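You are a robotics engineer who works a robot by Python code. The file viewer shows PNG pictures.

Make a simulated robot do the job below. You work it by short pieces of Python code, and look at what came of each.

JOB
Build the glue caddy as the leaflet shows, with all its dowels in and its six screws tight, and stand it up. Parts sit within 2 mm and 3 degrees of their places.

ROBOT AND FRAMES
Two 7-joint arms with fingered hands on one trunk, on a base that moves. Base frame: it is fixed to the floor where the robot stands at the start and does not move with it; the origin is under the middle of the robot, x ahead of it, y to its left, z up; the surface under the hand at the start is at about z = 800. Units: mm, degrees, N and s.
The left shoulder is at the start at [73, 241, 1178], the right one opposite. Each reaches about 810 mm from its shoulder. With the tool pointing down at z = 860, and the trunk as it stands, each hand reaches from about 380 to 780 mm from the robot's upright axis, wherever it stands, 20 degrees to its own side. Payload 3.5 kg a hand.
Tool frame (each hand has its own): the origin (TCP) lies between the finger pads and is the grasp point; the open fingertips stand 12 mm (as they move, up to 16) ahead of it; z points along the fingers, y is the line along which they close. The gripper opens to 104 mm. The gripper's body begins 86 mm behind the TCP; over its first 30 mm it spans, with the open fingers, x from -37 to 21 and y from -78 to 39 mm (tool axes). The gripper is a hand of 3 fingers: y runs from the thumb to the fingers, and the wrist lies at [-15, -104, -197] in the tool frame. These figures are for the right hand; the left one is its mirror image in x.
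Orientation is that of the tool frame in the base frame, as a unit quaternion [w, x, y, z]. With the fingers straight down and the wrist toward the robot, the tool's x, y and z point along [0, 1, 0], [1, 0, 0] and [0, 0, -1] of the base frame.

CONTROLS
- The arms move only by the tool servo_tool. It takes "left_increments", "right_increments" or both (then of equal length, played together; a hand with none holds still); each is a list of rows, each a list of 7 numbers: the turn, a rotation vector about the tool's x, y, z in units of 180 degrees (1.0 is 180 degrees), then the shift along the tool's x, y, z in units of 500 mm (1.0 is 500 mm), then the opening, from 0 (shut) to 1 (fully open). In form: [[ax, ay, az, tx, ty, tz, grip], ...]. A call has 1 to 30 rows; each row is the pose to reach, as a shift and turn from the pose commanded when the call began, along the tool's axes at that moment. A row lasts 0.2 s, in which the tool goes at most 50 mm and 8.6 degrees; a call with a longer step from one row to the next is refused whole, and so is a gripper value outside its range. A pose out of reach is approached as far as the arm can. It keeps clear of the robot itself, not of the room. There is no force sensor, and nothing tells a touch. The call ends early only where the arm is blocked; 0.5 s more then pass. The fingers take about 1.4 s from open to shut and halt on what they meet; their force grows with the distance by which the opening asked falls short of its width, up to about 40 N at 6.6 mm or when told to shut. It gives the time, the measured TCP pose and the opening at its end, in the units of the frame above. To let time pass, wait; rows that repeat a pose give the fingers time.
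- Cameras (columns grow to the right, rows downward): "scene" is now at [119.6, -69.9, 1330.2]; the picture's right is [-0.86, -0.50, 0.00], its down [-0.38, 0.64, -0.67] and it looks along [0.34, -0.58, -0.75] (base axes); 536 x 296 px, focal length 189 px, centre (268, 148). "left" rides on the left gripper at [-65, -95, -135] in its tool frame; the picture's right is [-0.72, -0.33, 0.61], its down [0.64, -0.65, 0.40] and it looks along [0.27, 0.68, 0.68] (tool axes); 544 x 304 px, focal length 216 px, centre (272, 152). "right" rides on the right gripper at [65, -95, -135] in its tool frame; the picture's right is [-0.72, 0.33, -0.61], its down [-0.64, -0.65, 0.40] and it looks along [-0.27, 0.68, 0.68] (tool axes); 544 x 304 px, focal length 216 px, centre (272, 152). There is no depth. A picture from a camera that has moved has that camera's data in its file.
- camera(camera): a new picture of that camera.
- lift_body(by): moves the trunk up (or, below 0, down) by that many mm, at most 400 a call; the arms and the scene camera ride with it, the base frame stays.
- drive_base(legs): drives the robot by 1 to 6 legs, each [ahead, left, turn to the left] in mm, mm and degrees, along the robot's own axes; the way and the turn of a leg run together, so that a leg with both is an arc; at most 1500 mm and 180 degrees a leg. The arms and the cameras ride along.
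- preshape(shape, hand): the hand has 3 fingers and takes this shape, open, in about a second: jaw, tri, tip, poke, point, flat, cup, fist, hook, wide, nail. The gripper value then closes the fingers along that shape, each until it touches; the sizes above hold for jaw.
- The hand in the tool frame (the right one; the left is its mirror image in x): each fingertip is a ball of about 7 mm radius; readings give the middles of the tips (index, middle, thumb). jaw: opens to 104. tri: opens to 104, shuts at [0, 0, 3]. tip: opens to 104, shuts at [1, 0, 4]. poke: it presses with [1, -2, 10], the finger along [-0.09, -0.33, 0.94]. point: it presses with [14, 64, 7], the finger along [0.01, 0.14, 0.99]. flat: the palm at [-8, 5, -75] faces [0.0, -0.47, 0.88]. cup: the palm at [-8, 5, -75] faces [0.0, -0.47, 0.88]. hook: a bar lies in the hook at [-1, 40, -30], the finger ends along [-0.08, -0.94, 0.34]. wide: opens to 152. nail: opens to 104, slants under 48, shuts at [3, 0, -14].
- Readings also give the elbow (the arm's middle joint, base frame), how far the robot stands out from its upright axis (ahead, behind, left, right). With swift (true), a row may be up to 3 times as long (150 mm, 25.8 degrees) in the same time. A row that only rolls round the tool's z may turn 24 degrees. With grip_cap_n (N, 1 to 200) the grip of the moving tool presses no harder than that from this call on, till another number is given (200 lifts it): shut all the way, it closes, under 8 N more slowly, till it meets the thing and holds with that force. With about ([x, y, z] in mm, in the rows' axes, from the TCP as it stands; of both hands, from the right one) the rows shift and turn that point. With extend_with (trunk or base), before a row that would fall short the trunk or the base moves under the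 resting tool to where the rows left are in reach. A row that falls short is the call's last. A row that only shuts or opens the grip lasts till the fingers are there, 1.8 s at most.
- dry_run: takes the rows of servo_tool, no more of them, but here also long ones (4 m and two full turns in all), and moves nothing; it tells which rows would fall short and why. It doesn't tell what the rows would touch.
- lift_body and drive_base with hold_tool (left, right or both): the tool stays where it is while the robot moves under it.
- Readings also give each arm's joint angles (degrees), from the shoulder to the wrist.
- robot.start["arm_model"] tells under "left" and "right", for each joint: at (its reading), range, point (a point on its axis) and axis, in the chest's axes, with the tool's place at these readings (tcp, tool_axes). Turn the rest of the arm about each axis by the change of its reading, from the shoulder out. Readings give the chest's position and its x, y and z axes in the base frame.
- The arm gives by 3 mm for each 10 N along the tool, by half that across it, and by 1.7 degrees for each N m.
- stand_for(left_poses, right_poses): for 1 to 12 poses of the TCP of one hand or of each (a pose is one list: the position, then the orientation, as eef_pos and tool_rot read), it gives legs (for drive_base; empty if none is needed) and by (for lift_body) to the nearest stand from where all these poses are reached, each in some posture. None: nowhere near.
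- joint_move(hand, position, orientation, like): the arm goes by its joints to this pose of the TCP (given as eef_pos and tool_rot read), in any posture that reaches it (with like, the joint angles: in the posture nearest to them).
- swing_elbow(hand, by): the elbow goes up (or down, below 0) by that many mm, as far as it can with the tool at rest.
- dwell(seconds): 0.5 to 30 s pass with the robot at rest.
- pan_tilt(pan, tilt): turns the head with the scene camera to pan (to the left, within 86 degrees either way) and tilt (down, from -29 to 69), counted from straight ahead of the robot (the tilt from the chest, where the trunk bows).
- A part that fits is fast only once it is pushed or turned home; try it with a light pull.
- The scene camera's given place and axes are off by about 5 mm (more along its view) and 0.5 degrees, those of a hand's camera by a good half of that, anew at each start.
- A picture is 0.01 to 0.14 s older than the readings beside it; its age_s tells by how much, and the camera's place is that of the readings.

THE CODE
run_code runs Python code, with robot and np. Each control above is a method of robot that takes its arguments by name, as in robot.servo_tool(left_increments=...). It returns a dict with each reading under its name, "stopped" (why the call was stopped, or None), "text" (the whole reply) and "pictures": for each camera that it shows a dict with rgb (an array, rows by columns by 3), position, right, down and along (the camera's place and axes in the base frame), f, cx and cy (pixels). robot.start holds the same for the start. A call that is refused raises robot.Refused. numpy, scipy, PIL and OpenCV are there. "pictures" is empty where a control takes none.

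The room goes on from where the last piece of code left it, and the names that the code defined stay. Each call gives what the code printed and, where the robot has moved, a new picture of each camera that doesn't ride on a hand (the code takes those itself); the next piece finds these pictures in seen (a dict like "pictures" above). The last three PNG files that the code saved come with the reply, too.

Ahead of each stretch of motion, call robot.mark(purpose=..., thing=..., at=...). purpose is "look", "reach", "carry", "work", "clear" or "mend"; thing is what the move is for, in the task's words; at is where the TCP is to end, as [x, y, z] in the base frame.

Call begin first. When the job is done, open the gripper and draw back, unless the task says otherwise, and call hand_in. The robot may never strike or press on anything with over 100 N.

Request:
begin()

```text
The code runs in /workdir/runs/start0.
t: 0.0
left_eef_pos: [473.6, -32.2, 1129.8]
left_tool_rot: [0.0, 0.707, 0.708, 0.0]
left_opening: 103.8
left_shape: jaw
left_fingertips: [[-5.8, 57.8, 3.3], [10.9, 59.4, 4.4], [0.0, -58.9, 2.1]]
left_joint angles: [100.5, 3.6, -63.3, 99.3, 55.7, -115.2, 79.3]
left_elbow: [375.8, 235.2, 1200.6]
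right_eef_pos: [358.7, -396.6, 1028.5]
right_tool_rot: [0.0, 0.706, 0.708, -0.001]
right_opening: 103.4
right_shape: jaw
right_fingertips: [[6.2, 57.8, 2.7], [-10.3, 58.9, 3.9], [-0.3, -59.4, 2.4]]
right_joint angles: [-9.4, 63.5, 46.6, 139.8, 71.9, -94.3, 28.4]
right_elbow: [56.8, -520.0, 1061.1]
trunk travel left (down, up): [-275.0, 479.0]
robot x, y, heading: [-2.9, -1.9, 0.1]
stands out: [550.0, 240.0, 306.0, 593.0]
chest position: [52.8, -0.0, 1181.6]
chest axes: [[0.989, 0.0, -0.1482], [0.0, 1.0, 0.0], [0.1482, 0.0, 0.989]]
head pan, tilt: [-59.8, 48.3]
at 0 s; pictures: scene
```

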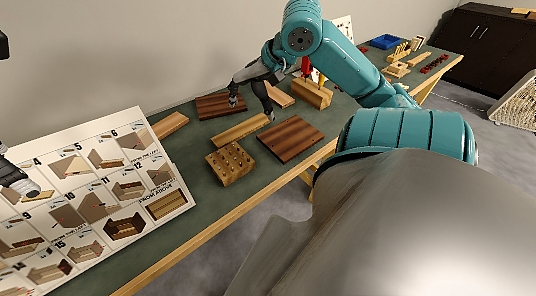

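```python
from PIL import Image
import cv2, json
print(robot.start.keys())
print(robot.start['arm_model'])
def save(p,name,s=3,crop=None):
    im=p['rgb']
    if crop is not None:
        x0,y0,x1,y1=crop; im=im[y0:y1,x0:x1]
    im=cv2.resize(np.ascontiguousarray(im),None,fx=s,fy=s,interpolation=cv2.INTER_CUBIC)
    Image.fromarray(im).save(name)
P={}
for c in ['scene','left','right']:
    r=robot.camera(camera=c)
    p=r['pictures'][c]; P[c]=p
    print(c,{k:v for k,v in p.items() if k!='rgb'})
    save(p,c+'.png')
print(r['text'])
```

```text
dict_keys(['stopped', 'text', 't', 'left_eef_pos', 'left_tool_rot', 'left_opening', 'left_shape', 'left_fingertips', 'left_joint angles', 'left_elbow', 'right_eef_pos', 'right_tool_rot', 'right_opening', 'right_shape', 'right_fingertips', 'right_joint angles', 'right_elbow', 'trunk travel left (down, up)', 'robot x, y, heading', 'stands out', 'chest position', 'chest axes', 'head pan, tilt', 'pictures', 'arm_model'])
{'left': {'at': [100.55, 3.59, -63.28, 99.33, 55.72, -115.17, 79.34], 'range': [[-66.0, 170.0], [-23.0, 147.0], [-147.0, 147.0], [2.0, 144.0], [-164.0, 164.0], [-115.0, 115.0], [-172.0, 172.0]], 'point': [[20.0, 173.5, 0.0], [20.0, 240.5, 0.0], [108.8, 246.2, 16.5], [315.1, 233.8, 68.1], [326.3, 152.2, 112.5], [291.1, -16.3, 191.4], [330.3, -16.3, 152.9]], 'axis': [[0.0, -1.0, 0.0], [-0.1831, 0.0, 0.9831], [-0.9812, -0.0627, -0.1827], [0.1912, -0.4488, -0.8729], [0.186, 0.8898, -0.4167], [-0.6887, -0.1845, -0.7012], [-0.7134, -0.0007, 0.7008]], 'slides': [False, False, False, False, False, False, False], 'tcp': [423.5, -31.2, 11.8], 'tool_axes': [[-0.0001, 1.0, 0.0008], [0.989, 0.0, 0.148], [0.148, 0.0008, -0.989]]}, 'right': {'at': [-9.36, 63.48, 46.57, 139.85, 71.9, -94.3, 28.36], 'range': [[-66.0, 170.0], [-23.0,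 147.0], [-147.0, 147.0], [2.0, 144.0], [-164.0, 164.0], [-115.0, 115.0], [-172.0, 172.0]], 'point': [[20.0, -173.5, 0.0], [20.0, -240.5, 0.0], [13.4, -321.5, -39.9], [20.6, -519.7, -117.7], [86.5, -501.1, -53.8], [192.7, -411.2, 74.6], [231.9, -411.2, 36.0]], 'axis': [[0.0, -1.0, 0.0], [-0.9867, 0.0, 0.1627], [-0.0726, -0.8948, -0.4405], [-0.6165, -0.3069, 0.7251], [0.561, 0.4749, 0.678], [0.3336, -0.8793, 0.3398], [0.7134, -0.0002, -0.7007]], 'slides': [False, False, False, False, False, False, False], 'tcp': [325.2, -396.2, -105.1], 'tool_axes': [[-0.0009, 1.0, -0.0011], [0.989, 0.001, 0.148], [0.148, -0.001, -0.989]]}}
scene {'position': array([ 119.6,  -69.9, 1330.2]), 'right': array([-0.8639, -0.5036,  0.    ]), 'down': array([-0.3758,  0.6446, -0.6658]), 'along': array([ 0.3353, -0.5752, -0.7462]), 'f': 189.1, 'cx': 268.0, 'cy': 148.0, 'age_s': 0.127}
left {'position': array([ 378.7,  -95.1, 1264.5]), 'right': array([-0.326 , -0.7193, -0.6134]), 'down': array([-0.653 ,  0.6406, -0.404 ]), 'along': array([ 0.6835,  0.2689, -0.6785]), 'f': 216.1, 'cx': 272.0, 'cy': 152.0, 'age_s': 0.109}
right {'position': array([ 264. , -330.5, 1163.9]), 'right': array([ 0.3273, -0.7176,  0.6148]), 'down': array([-0.6523, -0.6423, -0.4025]), 'along': array([ 0.6837, -0.2693, -0.6782]), 'f': 216.1, 'cx': 272.0, 'cy': 152.0, 'age_s': 0.126}
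taken
at 0 s; pictures: scene.png, left.png, right.png
```

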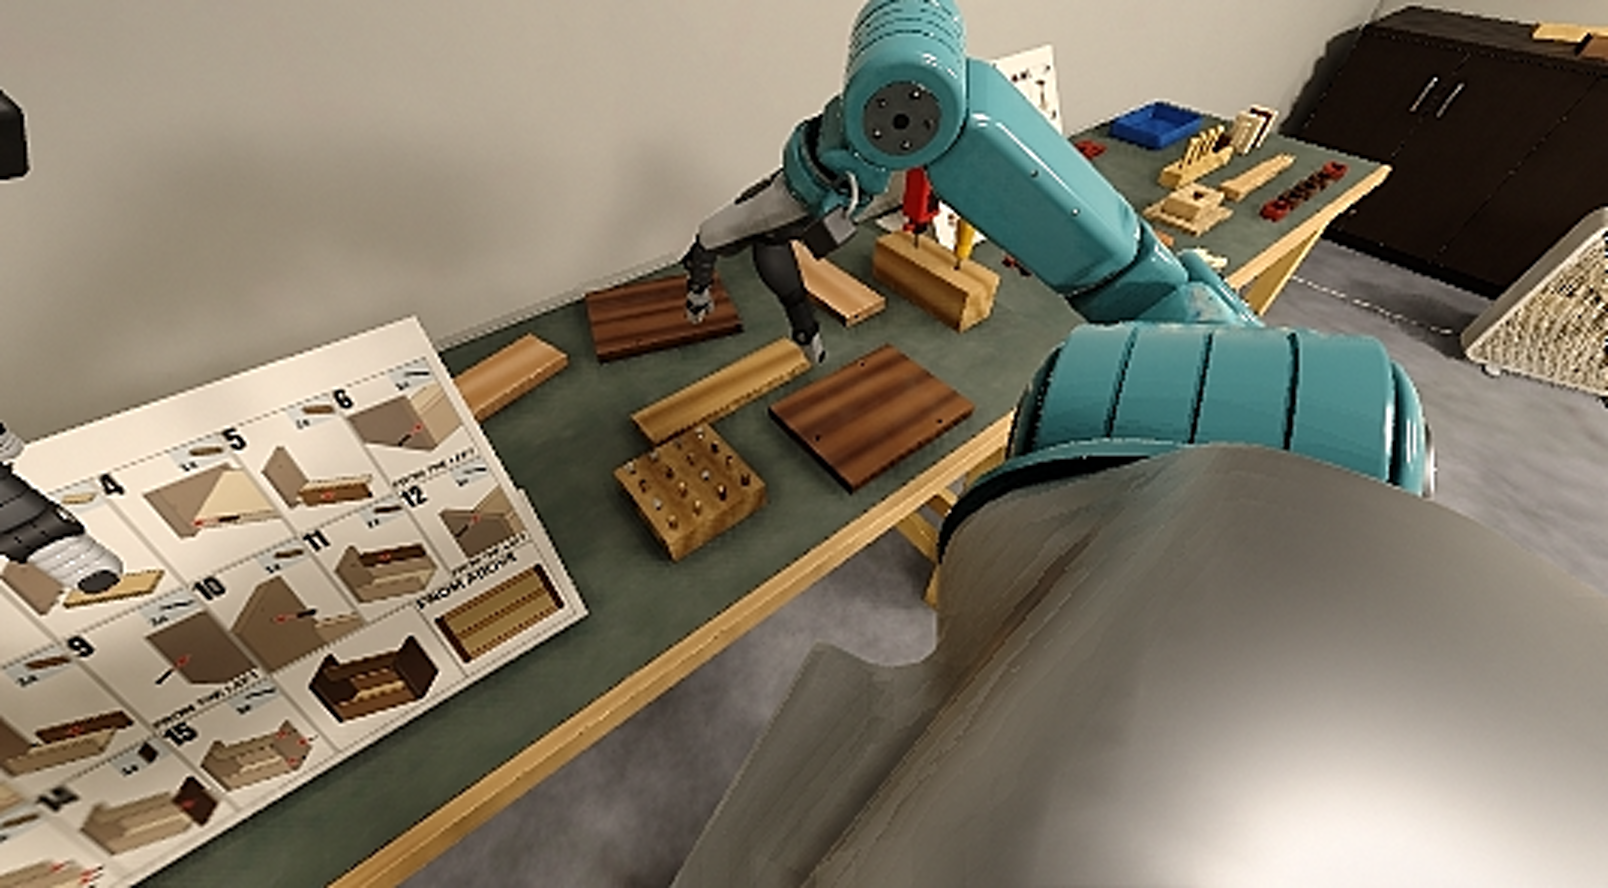

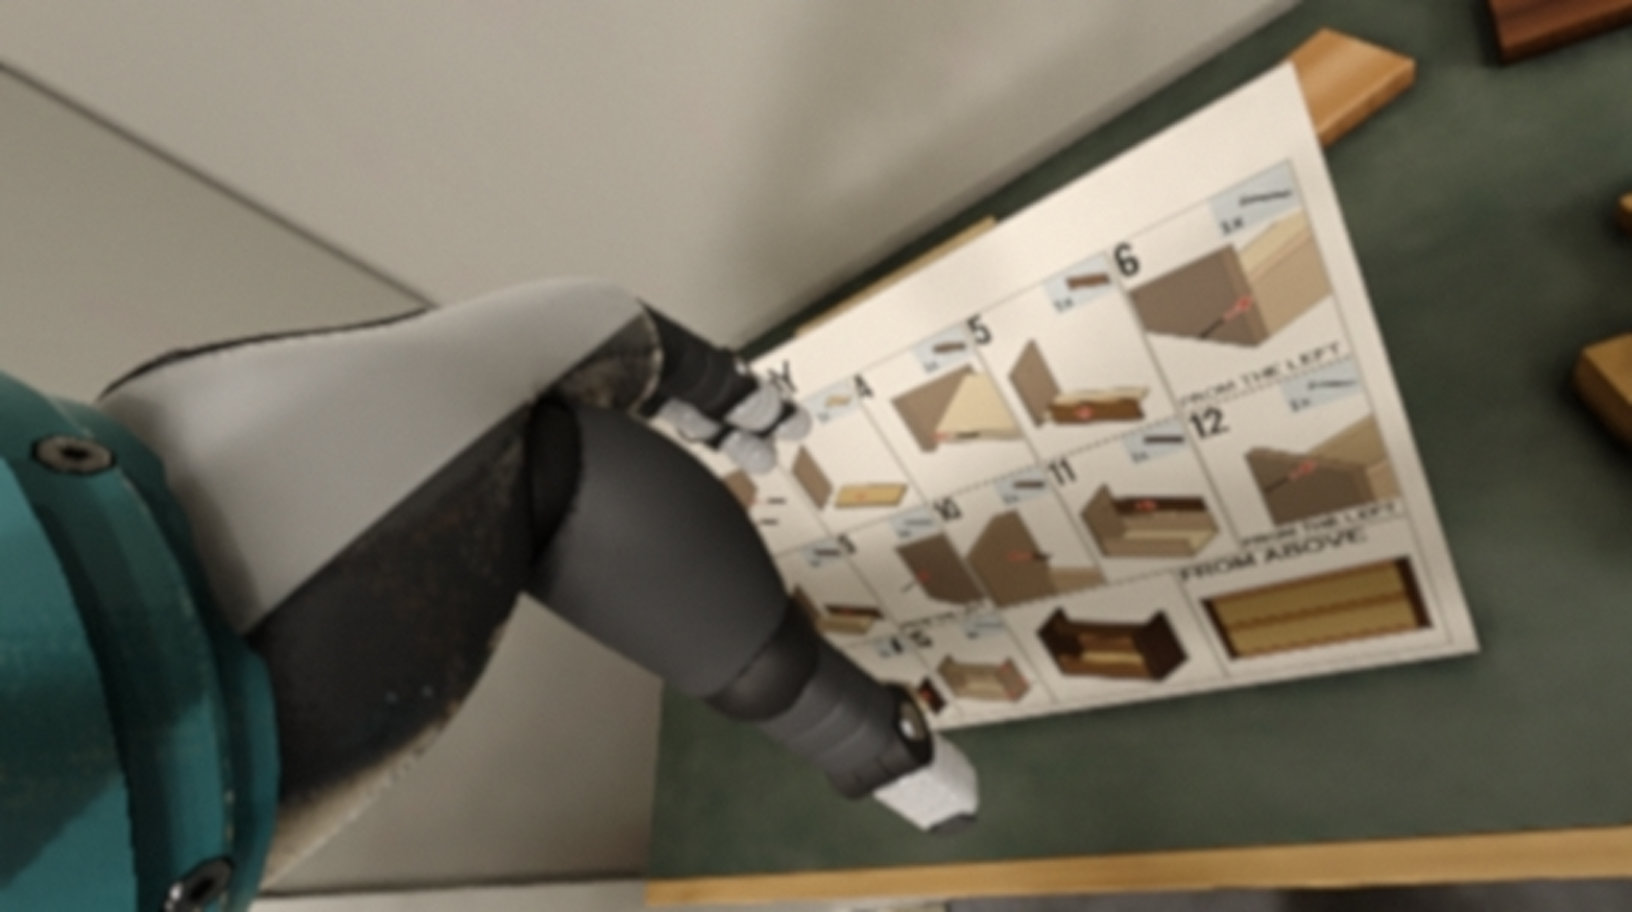

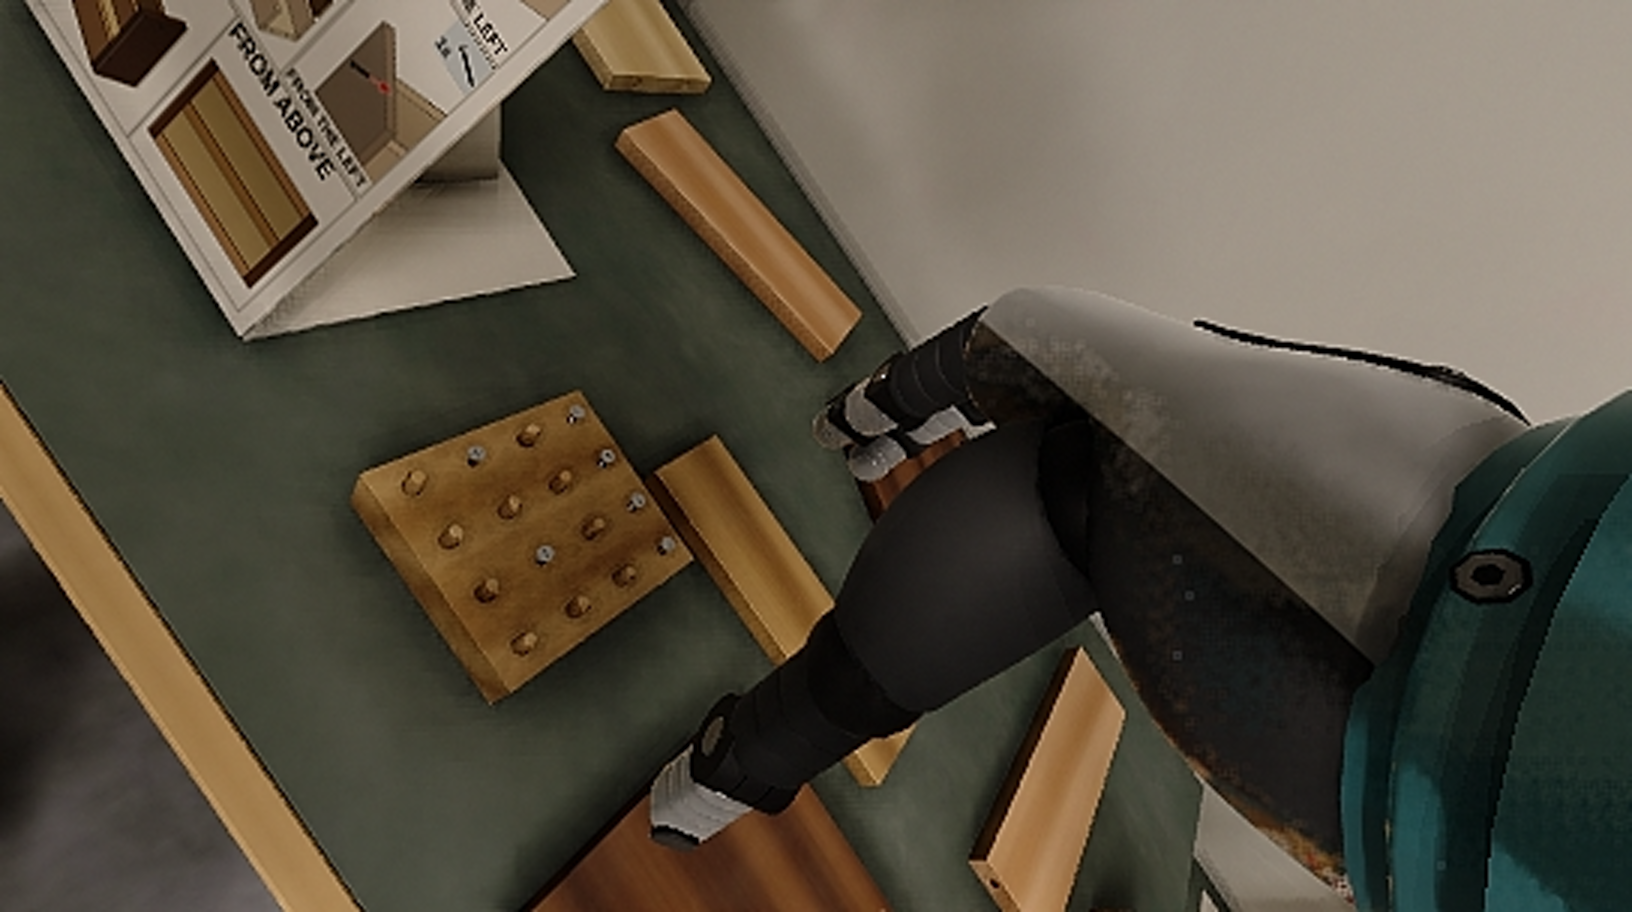

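```python
from scipy.spatial.transform import Rotation as Rot
def ray(p,u,v):
    d=np.array(p['along'])+np.array(p['right'])*(u-p['cx'])/p['f']+np.array(p['down'])*(v-p['cy'])/p['f']
    return d/np.linalg.norm(d)
def hit(p,u,v,z):
    d=ray(p,u,v); o=np.array(p['position']); return o+d*(z-o[2])/d[2]
def proj(p,X):
    d=np.array(X,float)-p['position']; z=d@p['along']
    return np.stack([p['cx']+p['f']*(d@p['right'])/z, p['cy']+p['f']*(d@p['down'])/z],-1)
def tri(obs):
    A=np.zeros((3,3));b=np.zeros(3)
    for p,u,v in obs:
        d=ray(p,u,v);M=np.eye(3)-np.outer(d,d);A+=M;b+=M@p['position']
    X=np.linalg.solve(A,b)
    return X,[np.round(proj(p,X)-[u,v],1) for p,u,v in obs]
P0=dict(P)
print(tri([(P['scene'],588/3,612/3),(P['left'],1478/3,650/3),(P['right'],243/3,338/3)]))
print(tri([(P['scene'],415/3,316/3),(P['left'],1292/3,62/3)]))
robot.mark(purpose='look',thing='leaflet',at=[473.6,-32.2,1129.8])
r=robot.pan_tilt(pan=-5,tilt=52)
print(r['text'])
p=robot.camera(camera='scene')['pictures']['scene']; save(p,'scene.png')
```

```text
(array([ 427.24310735, -179.98010008,  804.21032795]), [array([ 0.8, -0.6]), array([-1.3,  2.2]), array([ 1.9, -0.7])])
(array([ 561.38273381, -234.85852754, 1071.34431791]), [array([ 0.2, -0.7]), array([-0.8,  1.9])])
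t: 1.6
left_eef_pos: [473.6, -32.2, 1129.8]
left_tool_rot: [0.0, 0.707, 0.708, 0.0]
left_opening: 103.8
left_shape: jaw
left_fingertips: [[-5.8, 57.8, 3.3], [10.9, 59.4, 4.4], [0.0, -58.9, 2.1]]
left_joint angles: [100.5, 3.6, -63.3, 99.3, 55.7, -115.2, 79.3]
left_elbow: [375.8, 235.2, 1200.6]
right_eef_pos: [358.7, -396.6, 1028.5]
right_tool_rot: [0.0, 0.706, 0.708, -0.001]
right_opening: 103.4
right_shape: jaw
right_fingertips: [[6.2, 57.8, 2.7], [-10.3, 58.9, 3.9], [-0.3, -59.4, 2.4]]
right_joint angles: [-9.4, 63.5, 46.6, 139.9, 71.9, -94.3, 28.4]
right_elbow: [56.8, -520.0, 1061.1]
trunk travel left (down, up): [-275.0, 479.0]
robot x, y, heading: [-2.9, -1.9, 0.1]
stands out: [550.0, 240.0, 306.0, 593.0]
chest position: [52.8, -0.0, 1181.6]
chest axes: [[0.989, 0.0, -0.1482], [0.0, 1.0, 0.0], [0.1482, 0.0, 0.989]]
head pan, tilt: [-5.1, 52.0]
at 2 s; pictures: scene, scene.png
```

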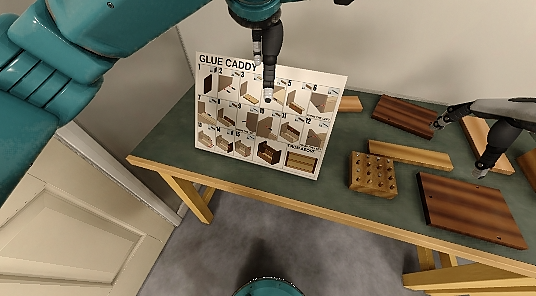

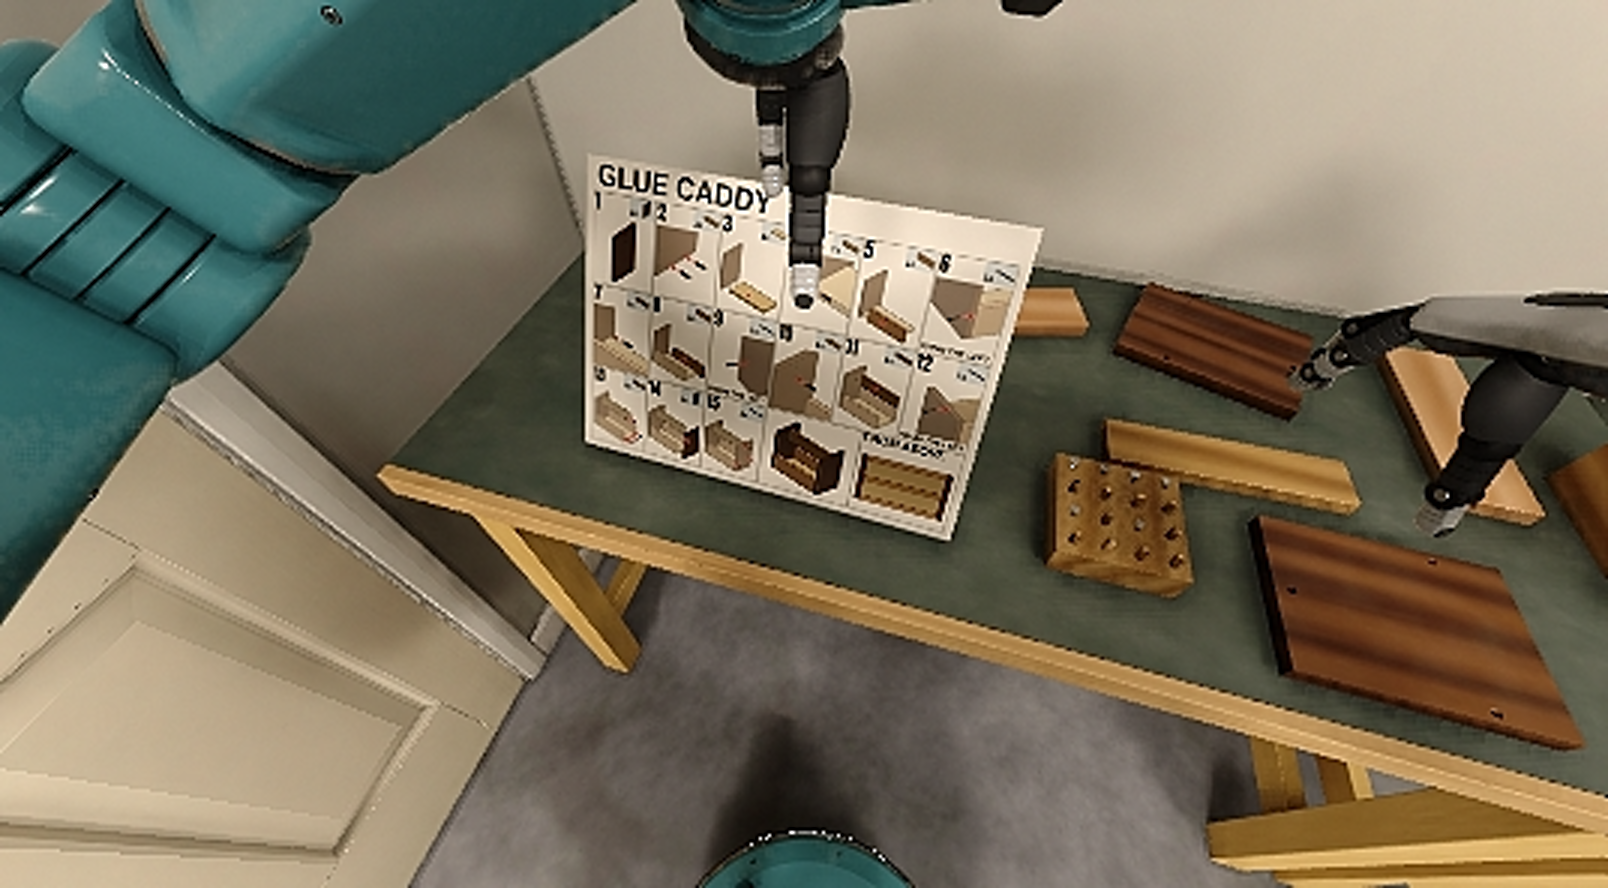

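```python
S1=p
def H(p,u,v,z=800,s=3): return np.round(hit(p,(u+.5)/s-.5,(v+.5)/s-.5,z),1)
for n,(u,v,z) in dict(tabFL=(390,467,800),tabF2=(1600,803,800),tabBL=(580,262,800),tabB2=(1350,311,800),leafBL=(585,442,800),leafBR=(949,541,800),
   A1=(1262,517,818),A2=(1497,568,818),A3=(1583,745,818),A4=(1292,665,818),
   B1=(1150,285,818),B2=(1310,335,818),B3=(1298,407,818),B4=(1120,343,818),
   r1=(1108,420,818),r2=(1345,462,818),r3=(1360,503,818),
   blk1=(1055,455,840),blk2=(1178,477,840),blk3=(1193,582,840),blk4=(1052,557,840)).items():
    print(n,H(S1,u,v,z))
S0=P0['scene']
print('far table', H(S0,1388,168), H(S0,1150,103), H(S0,330,885))
print(tri([(S1,1042/3,229/3),(S0,415/3,316/3),(P0['left'],1292/3,62/3)]))
print(tri([(S1,949/3,541/3),(S0,588/3,612/3),(P0['left'],1478/3,650/3),(P0['right'],243/3,338/3)]))
save(S1,'a.png',8,(180,40,360,190))
save(S0,'b.png',6,(260,0,480,130))
```

```text
tabFL [574.3 430.9 800. ]
tabF2 [ 153.  -634.3  800. ]
tabBL [958.5 276.5 800. ]
tabB2 [ 738.7 -846.4  800. ]
leafBL [591.6 215.  800. ]
leafBR [ 425.2 -180.6  800. ]
A1 [ 414.6 -503.1  818. ]
A2 [ 340.1 -696.9  818. ]
A3 [ 190.7 -636.7  818. ]
A4 [ 270.7 -442.5  818. ]
B1 [ 800.  -567.7  818. ]
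B2 [ 676.4 -730.5  818. ]
B3 [ 555.5 -634.5  818. ]
B4 [ 683.6 -470.8  818. ]
r1 [ 555.9 -399.6  818. ]
r2 [ 473.5 -635.7  818. ]
r3 [ 421.7 -615.5  818. ]
blk1 [ 495.9 -305.6  840. ]
blk2 [ 456.8 -422.6  840. ]
blk3 [ 343.8 -379.   840. ]
blk4 [ 379.5 -259.7  840. ]
far table [ -345. -1842.   800.] [  175.7 -2022.8   800. ] [441.8  75.6 800. ]
(array([ 562.27761764, -236.51667952, 1069.26532081]), [array([-0.6, -0.9]), array([ 1.1, -0.4]), array([0.2, 2. ])])
(array([ 426.38511393, -180.22871249,  803.00641118]), [array([-0.4, -1.1]), array([ 1.2, -0.4]), array([-0.6,  2.8]), array([1.5, 0.1])])
at 2 s; pictures: a.png, b.png
```

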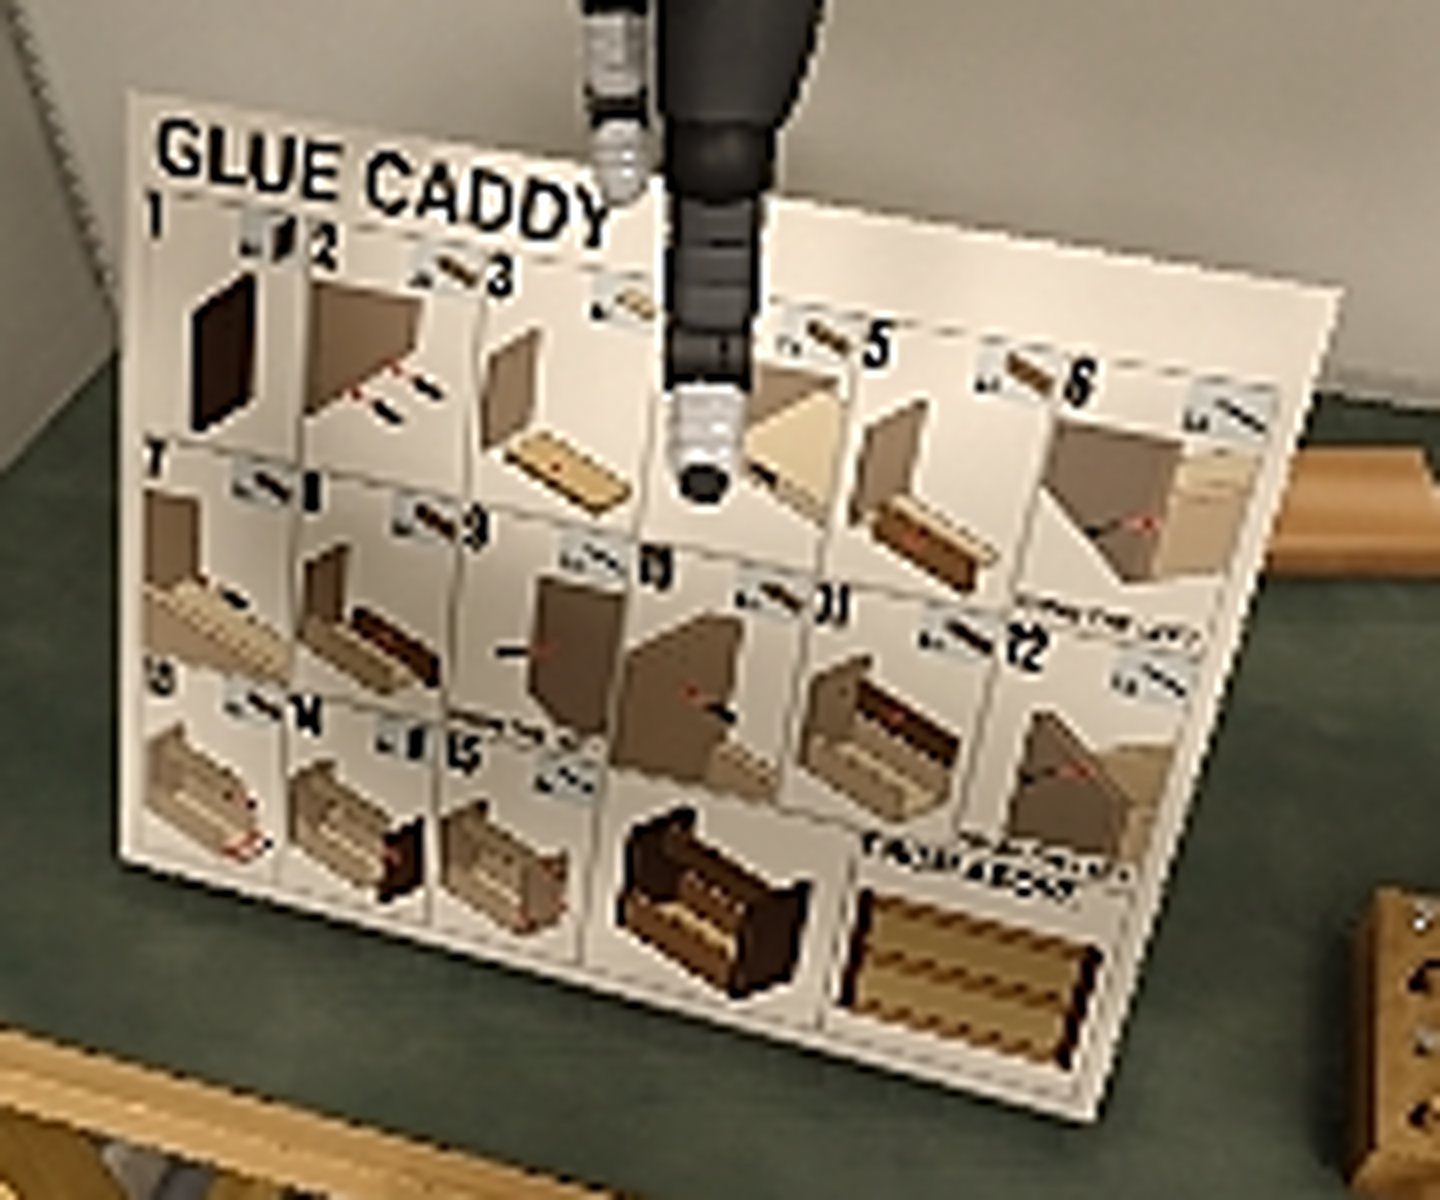

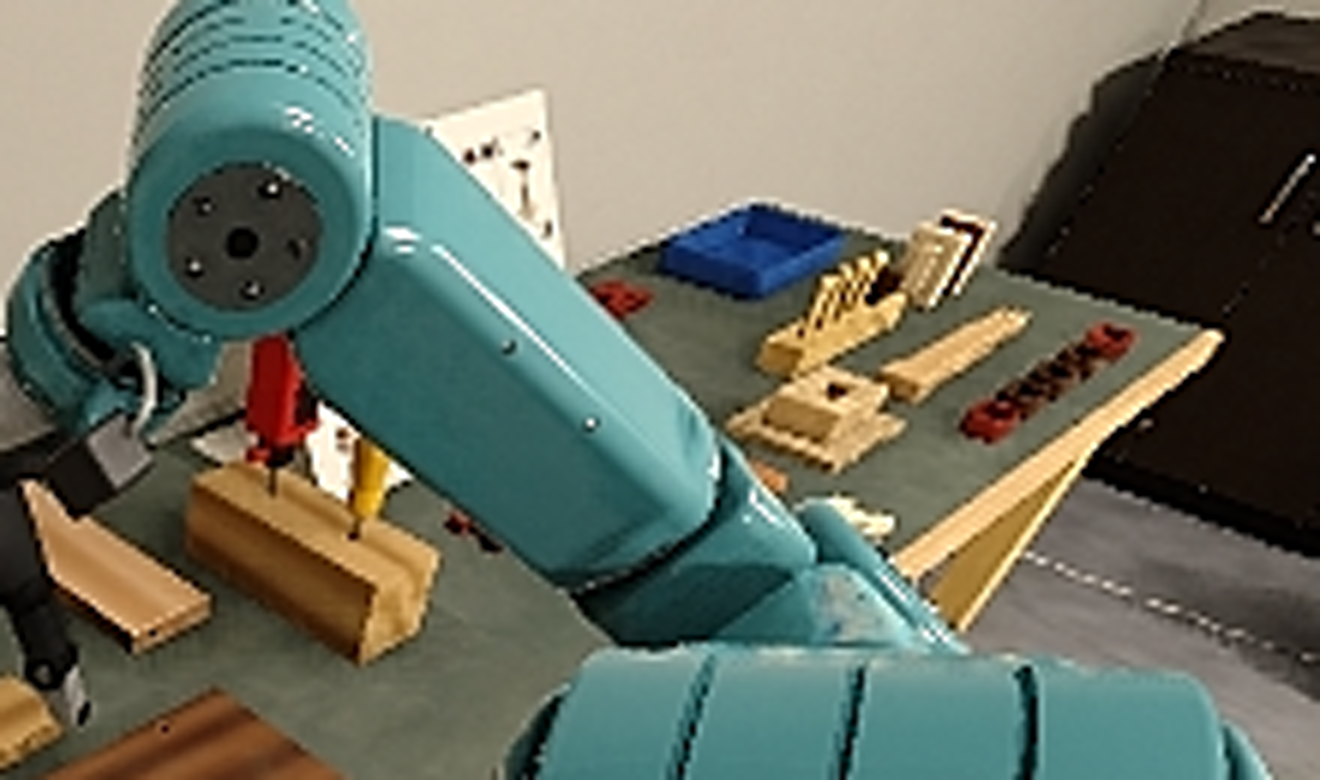

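```python
open('/workdir/runs/start0/lib.py','w').write('')
from scipy.spatial.transform import Slerp
from scipy.optimize import least_squares
np.set_printoptions(suppress=True,precision=2,linewidth=160)
def Rq(q): return Rot.from_quat([q[1],q[2],q[3],q[0]]).as_matrix()
def qR(R):
    q=Rot.from_matrix(R).as_quat(); return [float(q[3]),float(q[0]),float(q[1]),float(q[2])]
def rv(v): return Rot.from_rotvec(np.radians(np.array(v,float))).as_matrix()
def Rz(a): return rv([0,0,a])
def unit(v): v=np.array(v,float); return v/np.linalg.norm(v)
ST={'r':r}
def upd(r):
    if 'right_eef_pos' in r: ST['r']=r
    return r
def pose(h):
    r=ST['r']; return np.array(r[h+'_eef_pos'],float),Rq(r[h+'_tool_rot'])
AM=robot.start['arm_model']
def chest():
    r=ST['r']; return np.array(r['chest position'],float),np.array(r['chest axes'],float).T
def fk(h,q,ch=None,full=False):
    m=AM[h]; c,C=ch if ch is not None else chest()
    R=np.eye(3);t=np.zeros(3);pts=[]
    for i in range(7):
        a=unit(m['axis'][i]);pt=np.array(m['point'][i])
        pts.append(c+C@(R@pt+t))
        Ri=rv(a*(q[i]-m['at'][i])); ti=pt-Ri@pt
        t=R@ti+t; R=R@Ri
    T=np.array(m['tool_axes']).T
    out=(c+C@(R@np.array(m['tcp'])+t), C@R@T)
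    return out+(np.array(pts),) if full else out
def ik(h,p,R,q0,ch=None,w=0.02,margin=3):
    lo,hi=np.array(AM[h]['range']).T; lo=lo+margin;hi=hi-margin
    q0=np.clip(np.array(q0,float),lo+1e-3,hi-1e-3)
    def f(q):
        pp,RR=fk(h,q,ch); return np.r_[pp-p,np.degrees(Rot.from_matrix(RR@R.T).as_rotvec())*3,(q-q0)*w]
    s=least_squares(f,q0,bounds=(lo,hi),max_nfev=60)
    return s.x,np.linalg.norm(s.fun[:6])
print(fk('right',r['right_joint angles']),pose('right'))
CAMT={'right':(np.array([65,-95,-135.]),),'left':(np.array([-65,-95,-135.]),)}
for h in ['left','right']:
    pp,RR=np.array(robot.start[h+'_eef_pos']),Rq(robot.start[h+'_tool_rot'])
    c=P0[h]; CAMT[h]=(RR.T@(c['position']-pp),RR.T@np.array([c['right'],c['down'],c['along']]).T)
    print(CAMT[h])
def camat(h,p,R):
    o,A=CAMT[h]; A=R@A
    return dict(position=p+R@o,right=A[:,0],down=A[:,1],along=A[:,2],f=216.1,cx=272.,cy=152.)
LO=np.array([591.6,215,803.]);Lx=unit([426.4-591.6,-180.2-215,0]);Ly=unit([136,-56.3,266.3]);Ly=unit(Ly-Lx*(Ly@Lx));Ln=np.cross(Lx,Ly)
print(Ln)
def lookpose(h,target,dirn,dist,px,Rref):
    o,A=CAMT[h]; d=unit(A@np.array([(px[0]-272)/216.1,(px[1]-152)/216.1,1]))
    a=Rref@d; ax=np.cross(a,dirn); R=rv(unit(ax)*np.degrees(np.arccos(a@unit(dirn))))@Rref
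    return target-unit(dirn)*dist-R@o,R
RD=np.array([[0,1,0],[1,0,0],[0,0,-1.]]).T
q=r['right_joint angles']
for x in [345,215,85]:
    pp,RR=lookpose('right',LO+Lx*x+Ly*140,-Ln,215,(150,140),Rz(0)@RD)
    q,e=ik('right',pp,RR,q)
    print(x,pp,RR[:,2],RR[:,1],q,e,'tip clear',[(pp+RR@np.array(t)-LO)@Ln for t in [(0,0,12),(0,40,-30),(-28,74,-60)]])
    print(proj(camat('right',pp,RR),[LO+Lx*(x+a)+Ly*b for a in(-70,70) for b in (10,265)]))
```

```text
(array([ 358.72, -396.07, 1029.49]), array([[-0.,  1., -0.],
       [ 1.,  0., -0.],
       [-0., -0., -1.]])) (array([ 358.7, -396.6, 1028.5]), array([[-0.,  1., -0.],
       [ 1.,  0., -0.],
       [-0., -0., -1.]]))
(array([ -62.77,  -94.99, -134.7 ]), array([[-0.72,  0.64,  0.27],
       [-0.33, -0.65,  0.68],
       [ 0.61,  0.4 ,  0.68]]))
(array([  66.18,  -94.7 , -135.36]), array([[-0.72, -0.64, -0.27],
       [ 0.32, -0.65,  0.68],
       [-0.61,  0.4 ,  0.68]]))
[-0.81  0.34  0.48]
345 [ 457.33 -191.75  992.21] [ 0.42 -0.44 -0.79] [ 0.83 -0.18  0.54] [  30.67   13.73  -46.72  137.21  -47.05 -110.79   28.26] 0.037733878163727565 tip clear [np.float64(52.19805780947654), np.float64(70.11624271199989), np.float64(84.55334919398038)]
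[[-163.97  167.41]
 [ 221.54    9.09]
 [  49.47  316.19]
 [ 287.86  129.98]]
215 [507.47 -71.81 992.21] [ 0.42 -0.44 -0.79] [ 0.83 -0.18  0.54] [  40.53   -5.27  -53.66  110.68  -52.08 -109.08   34.54] 0.006899139772636123 tip clear [np.float64(52.198057809476566), np.float64(70.11624271199996), np.float64(84.55334919398047)]
[[-163.97  167.41]
 [ 221.54    9.09]
 [  49.47  316.19]
 [ 287.86  129.98]]
85 [557.61  48.13 992.21] [ 0.42 -0.44 -0.79] [ 0.83 -0.18  0.54] [  60.05  -20.    -63.38   73.92  -36.96 -108.98   55.61] 0.030462318701429625 tip clear [np.float64(52.198057809476616), np.float64(70.11624271200002), np.float64(84.55334919398051)]
[[-163.97  167.41]
 [ 221.54    9.09]
 [  49.47  316.19]
 [ 287.86  129.98]]
at 2 s; pictures: none, as the robot has not moved
```

```python
CMD={h:pose(h) for h in ['left','right']}
GR={'left':1.0,'right':1.0}
def ang(Ra,Rb): return np.degrees(np.linalg.norm(Rot.from_matrix(Ra.T@Rb).as_rotvec()))
def path(start,wps,v=42,w=7.5,n=None,blend=0.35):
    # start=(p,R,g); wps list of (p,R,g); returns list of poses, eased, corners rounded
    pts=[start]+list(wps)
    L=[max(np.linalg.norm(b[0]-a[0])/v,ang(a[1],b[1])/w,1e-3) for a,b in zip(pts,pts[1:])]
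    S=np.r_[0,np.cumsum(L)]; tot=S[-1]
    sl=Slerp(S,Rot.from_matrix([x[1] for x in pts])); PP=np.array([x[0] for x in pts]); G=np.array([x[2] for x in pts])
    def lin(s): return np.array([np.interp(s,S,PP[:,k]) for k in range(3)])
    def at(s):
        p=lin(s)
        for i in range(1,len(S)-1):
            b=blend*min(L[i-1],L[i])
            if b>0 and abs(s-S[i])<b:
                t=(s-S[i]+b)/(2*b); p=(1-t)**2*lin(S[i]-b)+2*t*(1-t)*PP[i]+t*t*lin(S[i]+b)
        return p,sl(min(max(s,0),tot)).as_matrix(),float(np.interp(s,S,G))
    N=int(np.ceil(tot+(1.0 if tot>1.5 else 0)))
    if n is not None: N=max(N,n)
    N=max(N,1)
    wt=np.ones(N)
    if N>=3: wt[0]=0.55; wt[-1]=0.45
    ss=np.cumsum(wt)/wt.sum()*tot
    return [at(s) for s in ss]
def rows_from(base,poses):
    p0,R0=base
    return [[*map(float,Rot.from_matrix(R0.T@R).as_rotvec()/np.pi),*map(float,R0.T@(p-p0)/500),float(np.clip(g,0,1))] for p,R,g in poses]
def brief(r=None,hs=('left','right')):
    r=r or ST['r']
    for h in hs:
        p,R=pose(h)
        print(h,'p',p,'z',np.round(R[:,2],3),'y',np.round(R[:,1],3),'open',r[h+'_opening'],'cmd-meas',CMD[h][0]-p,round(ang(CMD[h][1],R),2),'q',r[h+'_joint angles'])
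    print('t',r['t'],'stopped',r['stopped'])
def play(plans,base='meas',quiet=False,**kw):
    # plans: {hand: list of poses}; base 'meas': poses are targets for the measured pose, 'cmd': for the commanded one
    N=max(len(v) for v in plans.values())
    plans={h:list(v)+[v[-1]]*(N-len(v)) for h,v in plans.items()}
    B={h:(pose(h) if base=='meas' else CMD[h]) for h in plans}
    i=0
    nch=int(np.ceil(N/30)); sz=int(np.ceil(N/nch))
    while i<N:
        args={}
        for h,v in plans.items():
            ch=v[i:i+sz]; rows=rows_from(B[h],ch); args[h+'_increments']=rows
        r=upd(robot.servo_tool(**args,**kw))
        for h,v in plans.items():
            e=v[min(i+sz,N)-1]; row=args[h+'_increments'][-1]; c=CMD[h]
            CMD[h]=(c[0]+c[1]@np.array(row[3:6])*500,c[1]@Rot.from_rotvec(np.array(row[:3])*np.pi).as_matrix())
            B[h]=(e[0],e[1]); GR[h]=e[2]
        if r['stopped']:
            print('STOPPED',r['text'])
            for h in plans: CMD[h]=pose(h)
            break
        i+=sz
    if not quiet: brief(r,tuple(plans))
    return r
def mk(h,wps,base='meas',**k):
    p,R=pose(h) if base=='meas' else CMD[h]
    out=[];g=GR[h];Rl=R
    for w_ in wps:
        Rl=w_[1] if len(w_)>1 and w_[1] is not None else Rl
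        g=w_[2] if len(w_)>2 and w_[2] is not None else g
        out.append((np.array(w_[0],float),Rl,g))
    return path((p,R,GR[h]),out,**k)
def go(h,wps,base='meas',v=42,w=7.5,n=None,blend=0.35,**kw):
    return play({h:mk(h,wps,base,v=v,w=w,n=n,blend=blend)},base,**kw)
def go2(L,Rr,base='meas',v=42,w=7.5,n=None,**kw):
    a=mk('left',L,base,v=v,w=w,n=n);b=mk('right',Rr,base,v=v,w=w,n=n);N=max(len(a),len(b))
    return play({'left':mk('left',L,base,v=v,w=w,n=N),'right':mk('right',Rr,base,v=v,w=w,n=N)},base,**kw)
def dry(h,wps):
    p,R=pose(h); out=[];Rl=R
    for w_ in wps:
        Rl=w_[1] if len(w_)>1 and w_[1] is not None else Rl
        out.append((np.array(w_[0],float),Rl,GR[h]))
    r=robot.dry_run(**{h+'_increments':rows_from((p,R),out)}); print(r['text'])
def cam(c):
    r=robot.camera(camera=c); p=r['pictures'][c]
    if c!='scene': p['tool']=pose(c)
    return p
def rect(p,O,ex,ey,xr,yr,s=3,name=None,interp=cv2.INTER_CUBIC):
    xs=np.arange(xr[0],xr[1],1/s);ys=np.arange(yr[1],yr[0],-1/s)
    X=O+xs[None,:,None]*ex+ys[:,None,None]*ey
    uv=proj(p,X).astype(np.float32)
    im=cv2.remap(p['rgb'],uv[...,0],uv[...,1],interp)
    if name: Image.fromarray(im).save(name)
    return im
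LP1=lookpose('right',LO+Lx*310+Ly*135,-Ln,225,(160,135),RD)
LP2=lookpose('right',LO+Lx*130+Ly*135,-Ln,225,(160,135),RD)
print(LP1[0],LP2[0])
dry('right',[([400,-280,1030],LP1[1]),LP1,LP2])
dry('left',[([400,150,1130],),([340,330,1080],)])
```

```text
[ 459.06 -154.23  985.74] [528.48  11.84 985.74]
right hand would fall short: row 1, 2, 3 (row 1: joint 4 at its end (1 is at the shoulder); short by 112.0 mm and 36.0 degrees; another posture of the arm reaches the last pose; with extend_with the robot looks for a place from which the rows are in reach)
right fingertips at the last pose, as now bent (base frame): [[582.0, 5.0, 1012.0], [577.0, -11.0, 1016.0], [481.0, 22.0, 955.0]]
left hand would fall short: row 2 (row 2: joint 4 at its end (1 is at the shoulder); short by 105.0 mm and 0.0 degrees; the last pose is in reach with the trunk moved by -50.0 mm; with extend_with the robot looks for a place from which the rows are in reach)
left fingertips at the last pose, as now bent (base frame): [[399.0, 325.0, 1077.0], [400.0, 342.0, 1076.0], [282.0, 331.0, 1078.0]]
at 2 s; pictures: scene
```

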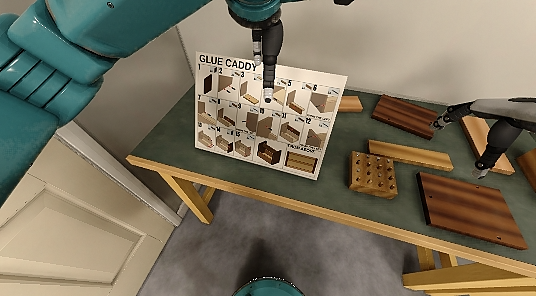

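```python
def dryp(h,poses):
    if len(poses)>30:
        idx=np.linspace(0,len(poses)-1,30).round().astype(int); poses=[poses[i] for i in idx]
    r=robot.dry_run(**{h+'_increments':rows_from(pose(h),poses)}); print(r['text'])
Rh=Slerp([0,1],Rot.from_matrix([RD,LP1[1]]))(0.45).as_matrix()
pr=mk('right',[([440,-290,1020],Rh,0.3),LP1+(0.0,),LP2])
dryp('right',pr)
pl=mk('left',[([470,150,1150],),([450,340,1130],)])
dryp('left',pl)
```

```text
right hand would fall short: row 2, 3, 4, 5, 6, 7, 8, 9, 10, 11, 12 (row 2: joint 4 at its end (1 is at the shoulder); short by 26.0 mm and 4.0 degrees; another posture of the arm reaches the last pose; with extend_with the robot looks for a place from which the rows are in reach)
right fingertips at the last pose, as now bent (base frame): [[582.0, 5.0, 1012.0], [577.0, -11.0, 1016.0], [481.0, 22.0, 955.0]]
every row is in reach
left fingertips at the last pose, as now bent (base frame): [[509.0, 335.0, 1127.0], [510.0, 352.0, 1126.0], [392.0, 341.0, 1128.0]]
at 2 s; pictures: scene
```

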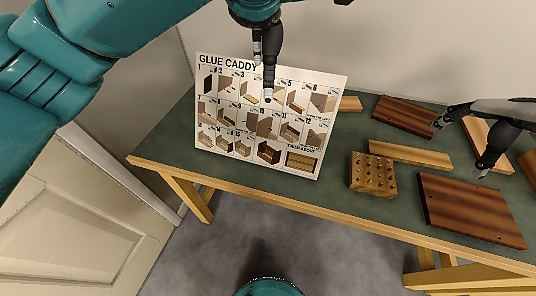

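```python
Rh=Slerp([0,1],Rot.from_matrix([RD,LP1[1]]))(0.3).as_matrix()
Rh2=Slerp([0,1],Rot.from_matrix([RD,LP1[1]]))(0.7).as_matrix()
wr=[([470,-350,1000],Rh,0.3),([462,-240,985],Rh2,0.0),LP1+(0.0,)]
pr=mk('right',wr+[LP2])
for p_,R_,g in pr: print(p_,round(np.linalg.norm(p_+R_@[-15,-104,-197]-[73,-241,1178])),round((p_+R_@[0,10+60*g,10]-LO)@Ln),round((p_-LO)@Lx),round(g,2))
dryp('right',pr)
```

```text
[ 379.32 -387.97 1023.22] 255 20 638 0.87
[ 416.81 -372.27 1013.62] 261 2 609 0.63
[ 451.43 -354.77 1004.3 ] 270 -14 580 0.4
[ 466.91 -325.17  996.86] 262 -12 546 0.23
[ 465.25 -284.75  991.1 ] 245 5 510 0.12
[ 462.47 -243.42  986.31] 243 24 473 0.01
[ 460.69 -201.79  985.33] 257 39 435 0.0
[ 461.31 -160.43  985.65] 287 53 397 0.0
[ 472.92 -121.08  985.74] 321 57 356 0.0
[489.03 -82.55 985.74] 358 57 314 0.0
[505.13 -44.02 985.74] 396 57 272 0.0
[521.24  -5.49 985.74] 435 57 231 0.0
[528.48  11.84 985.74] 453 57 212 0.0
right hand would fall short: row 7, 8, 9, 10, 11, 12, 13 (row 7: joint 1, 2 at its end (1 is at the shoulder); short by 3.0 mm and 0.0 degrees; another posture of the arm reaches the last pose; with extend_with the robot looks for a place from which the rows are in reach)
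right fingertips at the last pose, as now bent (base frame): [[582.0, 5.0, 1012.0], [577.0, -11.0, 1016.0], [481.0, 22.0, 955.0]]
at 2 s; pictures: scene
```

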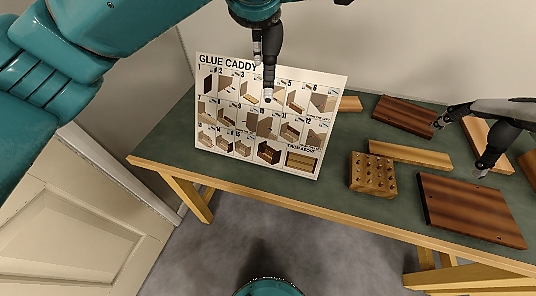

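```python
def wd(h,p_,R_):
    c,C=chest(); s=c+C@np.array([20,240.5*(1 if h=='left' else -1),0])
    return np.linalg.norm(p_+R_@[15 if h=='left' else -15,-104,-197]-s)
for roll in [-60,-30,30]:
  for px in [(160,135),(240,90)]:
    Rr=rv(-Ln*roll)
    L1=lookpose('right',LO+Lx*310+Ly*135,-Ln,235,px,Rr@LP1[1]); L2=lookpose('right',LO+Lx*140+Ly*135,-Ln,235,px,Rr@LP1[1])
    sl=Slerp([0,1],Rot.from_matrix([RD,L1[1]]))
    pr=mk('right',[([470,-350,1010],sl(0.3).as_matrix(),0.3),([465,-250,1000],sl(0.7).as_matrix(),0.0),L1+(0.0,),L2])
    print(roll,px,L1[0],L1[1][:,2],L1[1][:,1],[round(wd('right',a,b)) for a,b,g in pr], (L1[0]-LO)@Ln)
    dryp('right',pr)
```

```text
-60 (160, 135) [ 502.21  -95.41 1037.39] [ 0.48 -0.76 -0.43] [0.85 0.52 0.02] [255, 263, 273, 272, 260, 251, 251, 262, 282, 308, 338, 373, 410, 449, 488, 505] 80.791560877351
right hand would fall short: row 9, 10, 11, 12, 13, 14, 15, 16 (row 9: joint 1, 2 at its end (1 is at the shoulder); short by 20.0 mm and 3.0 degrees; another posture of the arm reaches the last pose; with extend_with the robot looks for a place from which the rows are in reach)
right fingertips at the last pose, as now bent (base frame): [[619.0, 92.0, 1033.0], [624.0, 85.0, 1047.0], [520.0, 29.0, 1036.0]]
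-60 (240, 90) [ 470.22 -137.86 1007.8 ] [ 0.13 -0.88 -0.45] [ 0.94  0.26 -0.24] [258, 272, 290, 297, 294, 293, 299, 314, 339, 370, 404, 440, 477, 514, 531] 77.98072320618006
right hand would fall short: row 8, 9, 10, 11, 12, 13, 14, 15 (row 8: joint 1, 2 at its end (1 is at the shoulder); short by 5.0 mm and 1.0 degrees; the last pose is in reach with the trunk moved by 50.0 mm; with extend_with the robot looks for a place from which the rows are in reach)
right fingertips at the last pose, as now bent (base frame): [[590.0, 34.0, 988.0], [597.0, 26.0, 1002.0], [482.0, 2.0, 1022.0]]
-30 (160, 135) [ 478.08 -131.52 1022.3 ] [ 0.4  -0.64 -0.66] [0.92 0.22 0.34] [255, 262, 272, 267, 251, 246, 257, 277, 306, 339, 376, 413, 451, 468] 80.79156214347785
right hand would fall short: row 8, 9, 10, 11, 12, 13, 14 (row 8: joint 1, 2 at its end (1 is at the shoulder); short by 23.0 mm and 3.0 degrees; another posture of the arm reaches the last pose; with extend_with the robot looks for a place from which the rows are in reach)
right fingertips at the last pose, as now bent (base frame): [[600.0, 41.0, 1037.0], [600.0, 28.0, 1048.0], [492.0, 11.0, 1002.0]]
-30 (240, 90) [ 445.4  -148.72  973.95] [ 0.04 -0.64 -0.77] [1.   0.06 0.01] [259, 274, 292, 294, 287, 291, 303, 324, 356, 392, 430, 469, 486] 77.98072320618003
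right hand would fall short: row 8, 9, 10, 11, 12, 13 (row 8: joint 1, 2 at its end (1 is at the shoulder); short by 43.0 mm and 5.0 degrees; the last pose is in reach with the trunk moved by 50.0 mm; with extend_with the robot looks for a place from which the rows are in reach)
right fingertips at the last pose, as now bent (base frame): [[570.0, 14.0, 969.0], [572.0, 1.0, 979.0], [454.0, 4.0, 973.0]]
30 (160, 135) [ 428.2  -148.24  950.73] [ 0.47 -0.17 -0.87] [ 0.65 -0.59  0.47] [256, 262, 271, 264, 245, 235, 237, 249, 275, 306, 341, 377, 414, 431] 80.79156092629685
right hand would fall short: row 8, 9, 10, 11, 12, 13, 14 (row 8: joint 1, 2, 4 at its end (1 is at the shoulder); short by 16.0 mm and 2.0 degrees; another posture of the arm reaches the last pose; with extend_with the robot looks for a place from which the rows are in reach)
right fingertips at the last pose, as now bent (base frame): [[538.0, -22.0, 977.0], [529.0, -36.0, 974.0], [458.0, 44.0, 922.0]]
30 (240, 90) [ 419.93 -109.82  904.29] [ 0.23  0.09 -0.97] [ 0.84 -0.53  0.15] [260, 275, 292, 289, 271, 258, 251, 251, 258, 277, 304, 337, 373, 410, 426] 77.98072320618013
right hand would fall short: row 9, 10, 11, 12, 13, 14, 15 (row 9: joint 1, 2 at its end (1 is at the shoulder); short by 5.0 mm and 0.0 degrees; another posture of the arm reaches the last pose; with extend_with the robot looks for a place from which the rows are in reach)
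right fingertips at the last pose, as now bent (base frame): [[539.0, 22.0, 912.0], [532.0, 7.0, 908.0], [438.0, 79.0, 894.0]]
at 2 s; pictures: scene
```

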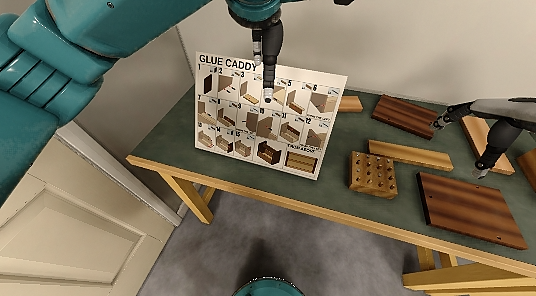

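```python
for roll in [0,30,-30]:
  for px in [(384,140)]:
    Ls=[lookpose('left',LO+Lx*x+Ly*135,-Ln,205,px,RD) for x in (320,110)]
    Ls=[lookpose('left',LO+Lx*x+Ly*135,-Ln,205,px,rv(-Ln*roll)@Ls[0][1]) for x in (320,110)]
    L1,L2=Ls
    pl=mk('left',[(L1[0]+Ln*50+[0,0,30],L1[1],0.0),L1+(0.0,),L2])
    print(roll,px,L1[0],L2[0],L1[1][:,2],L1[1][:,1],[round(wd('left',a,b)) for a,b,g in pl], [round((a+b@[0,10+60*g,10]-LO)@Ln) for a,b,g in pl])
    print(proj(camat('left',*L1),[LO+Lx*(320+a)+Ly*b for a in(-105,105) for b in (10,265)]))
    dryp('left',pl)
```

```text
code4:11: RuntimeWarning: invalid value encountered in divide
  def unit(v): v=np.array(v,float); return v/np.linalg.norm(v)
code4:52: RuntimeWarning: invalid value encountered in arccos
  a=Rref@d; ax=np.cross(a,dirn); R=rv(unit(ax)*np.degrees(np.arccos(a@unit(dirn))))@Rref
numpy/linalg/_linalg.py:2431: RuntimeWarning: invalid value encountered in det
  r = _umath_linalg.det(a, signature=signature)
Traceback (most recent call last):
  File "code9", line 7, in <module>
    pl=mk('left',[(L1[0]+Ln*50+[0,0,30],L1[1],0.0),L1+(0.0,),L2])
  File "code5", line 65, in mk
    return path((p,R,GR[h]),out,**k)
  File "code5", line 8, in path
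    L=[max(np.linalg.norm(b[0]-a[0])/v,ang(a[1],b[1])/w,1e-3) for a,b in zip(pts,pts[1:])]
                                       ~~~^^^^^^^^^^^
  File "code5", line 4, in ang
    def ang(Ra,Rb): return np.degrees(np.linalg.norm(Rot.from_matrix(Ra.T@Rb).as_rotvec()))
                                                     ~~~~~~~~~~~~~~~^^^^^^^^^
numpy.linalg.LinAlgError: SVD did not converge
at 2 s; pictures: none, as the robot has not moved
```

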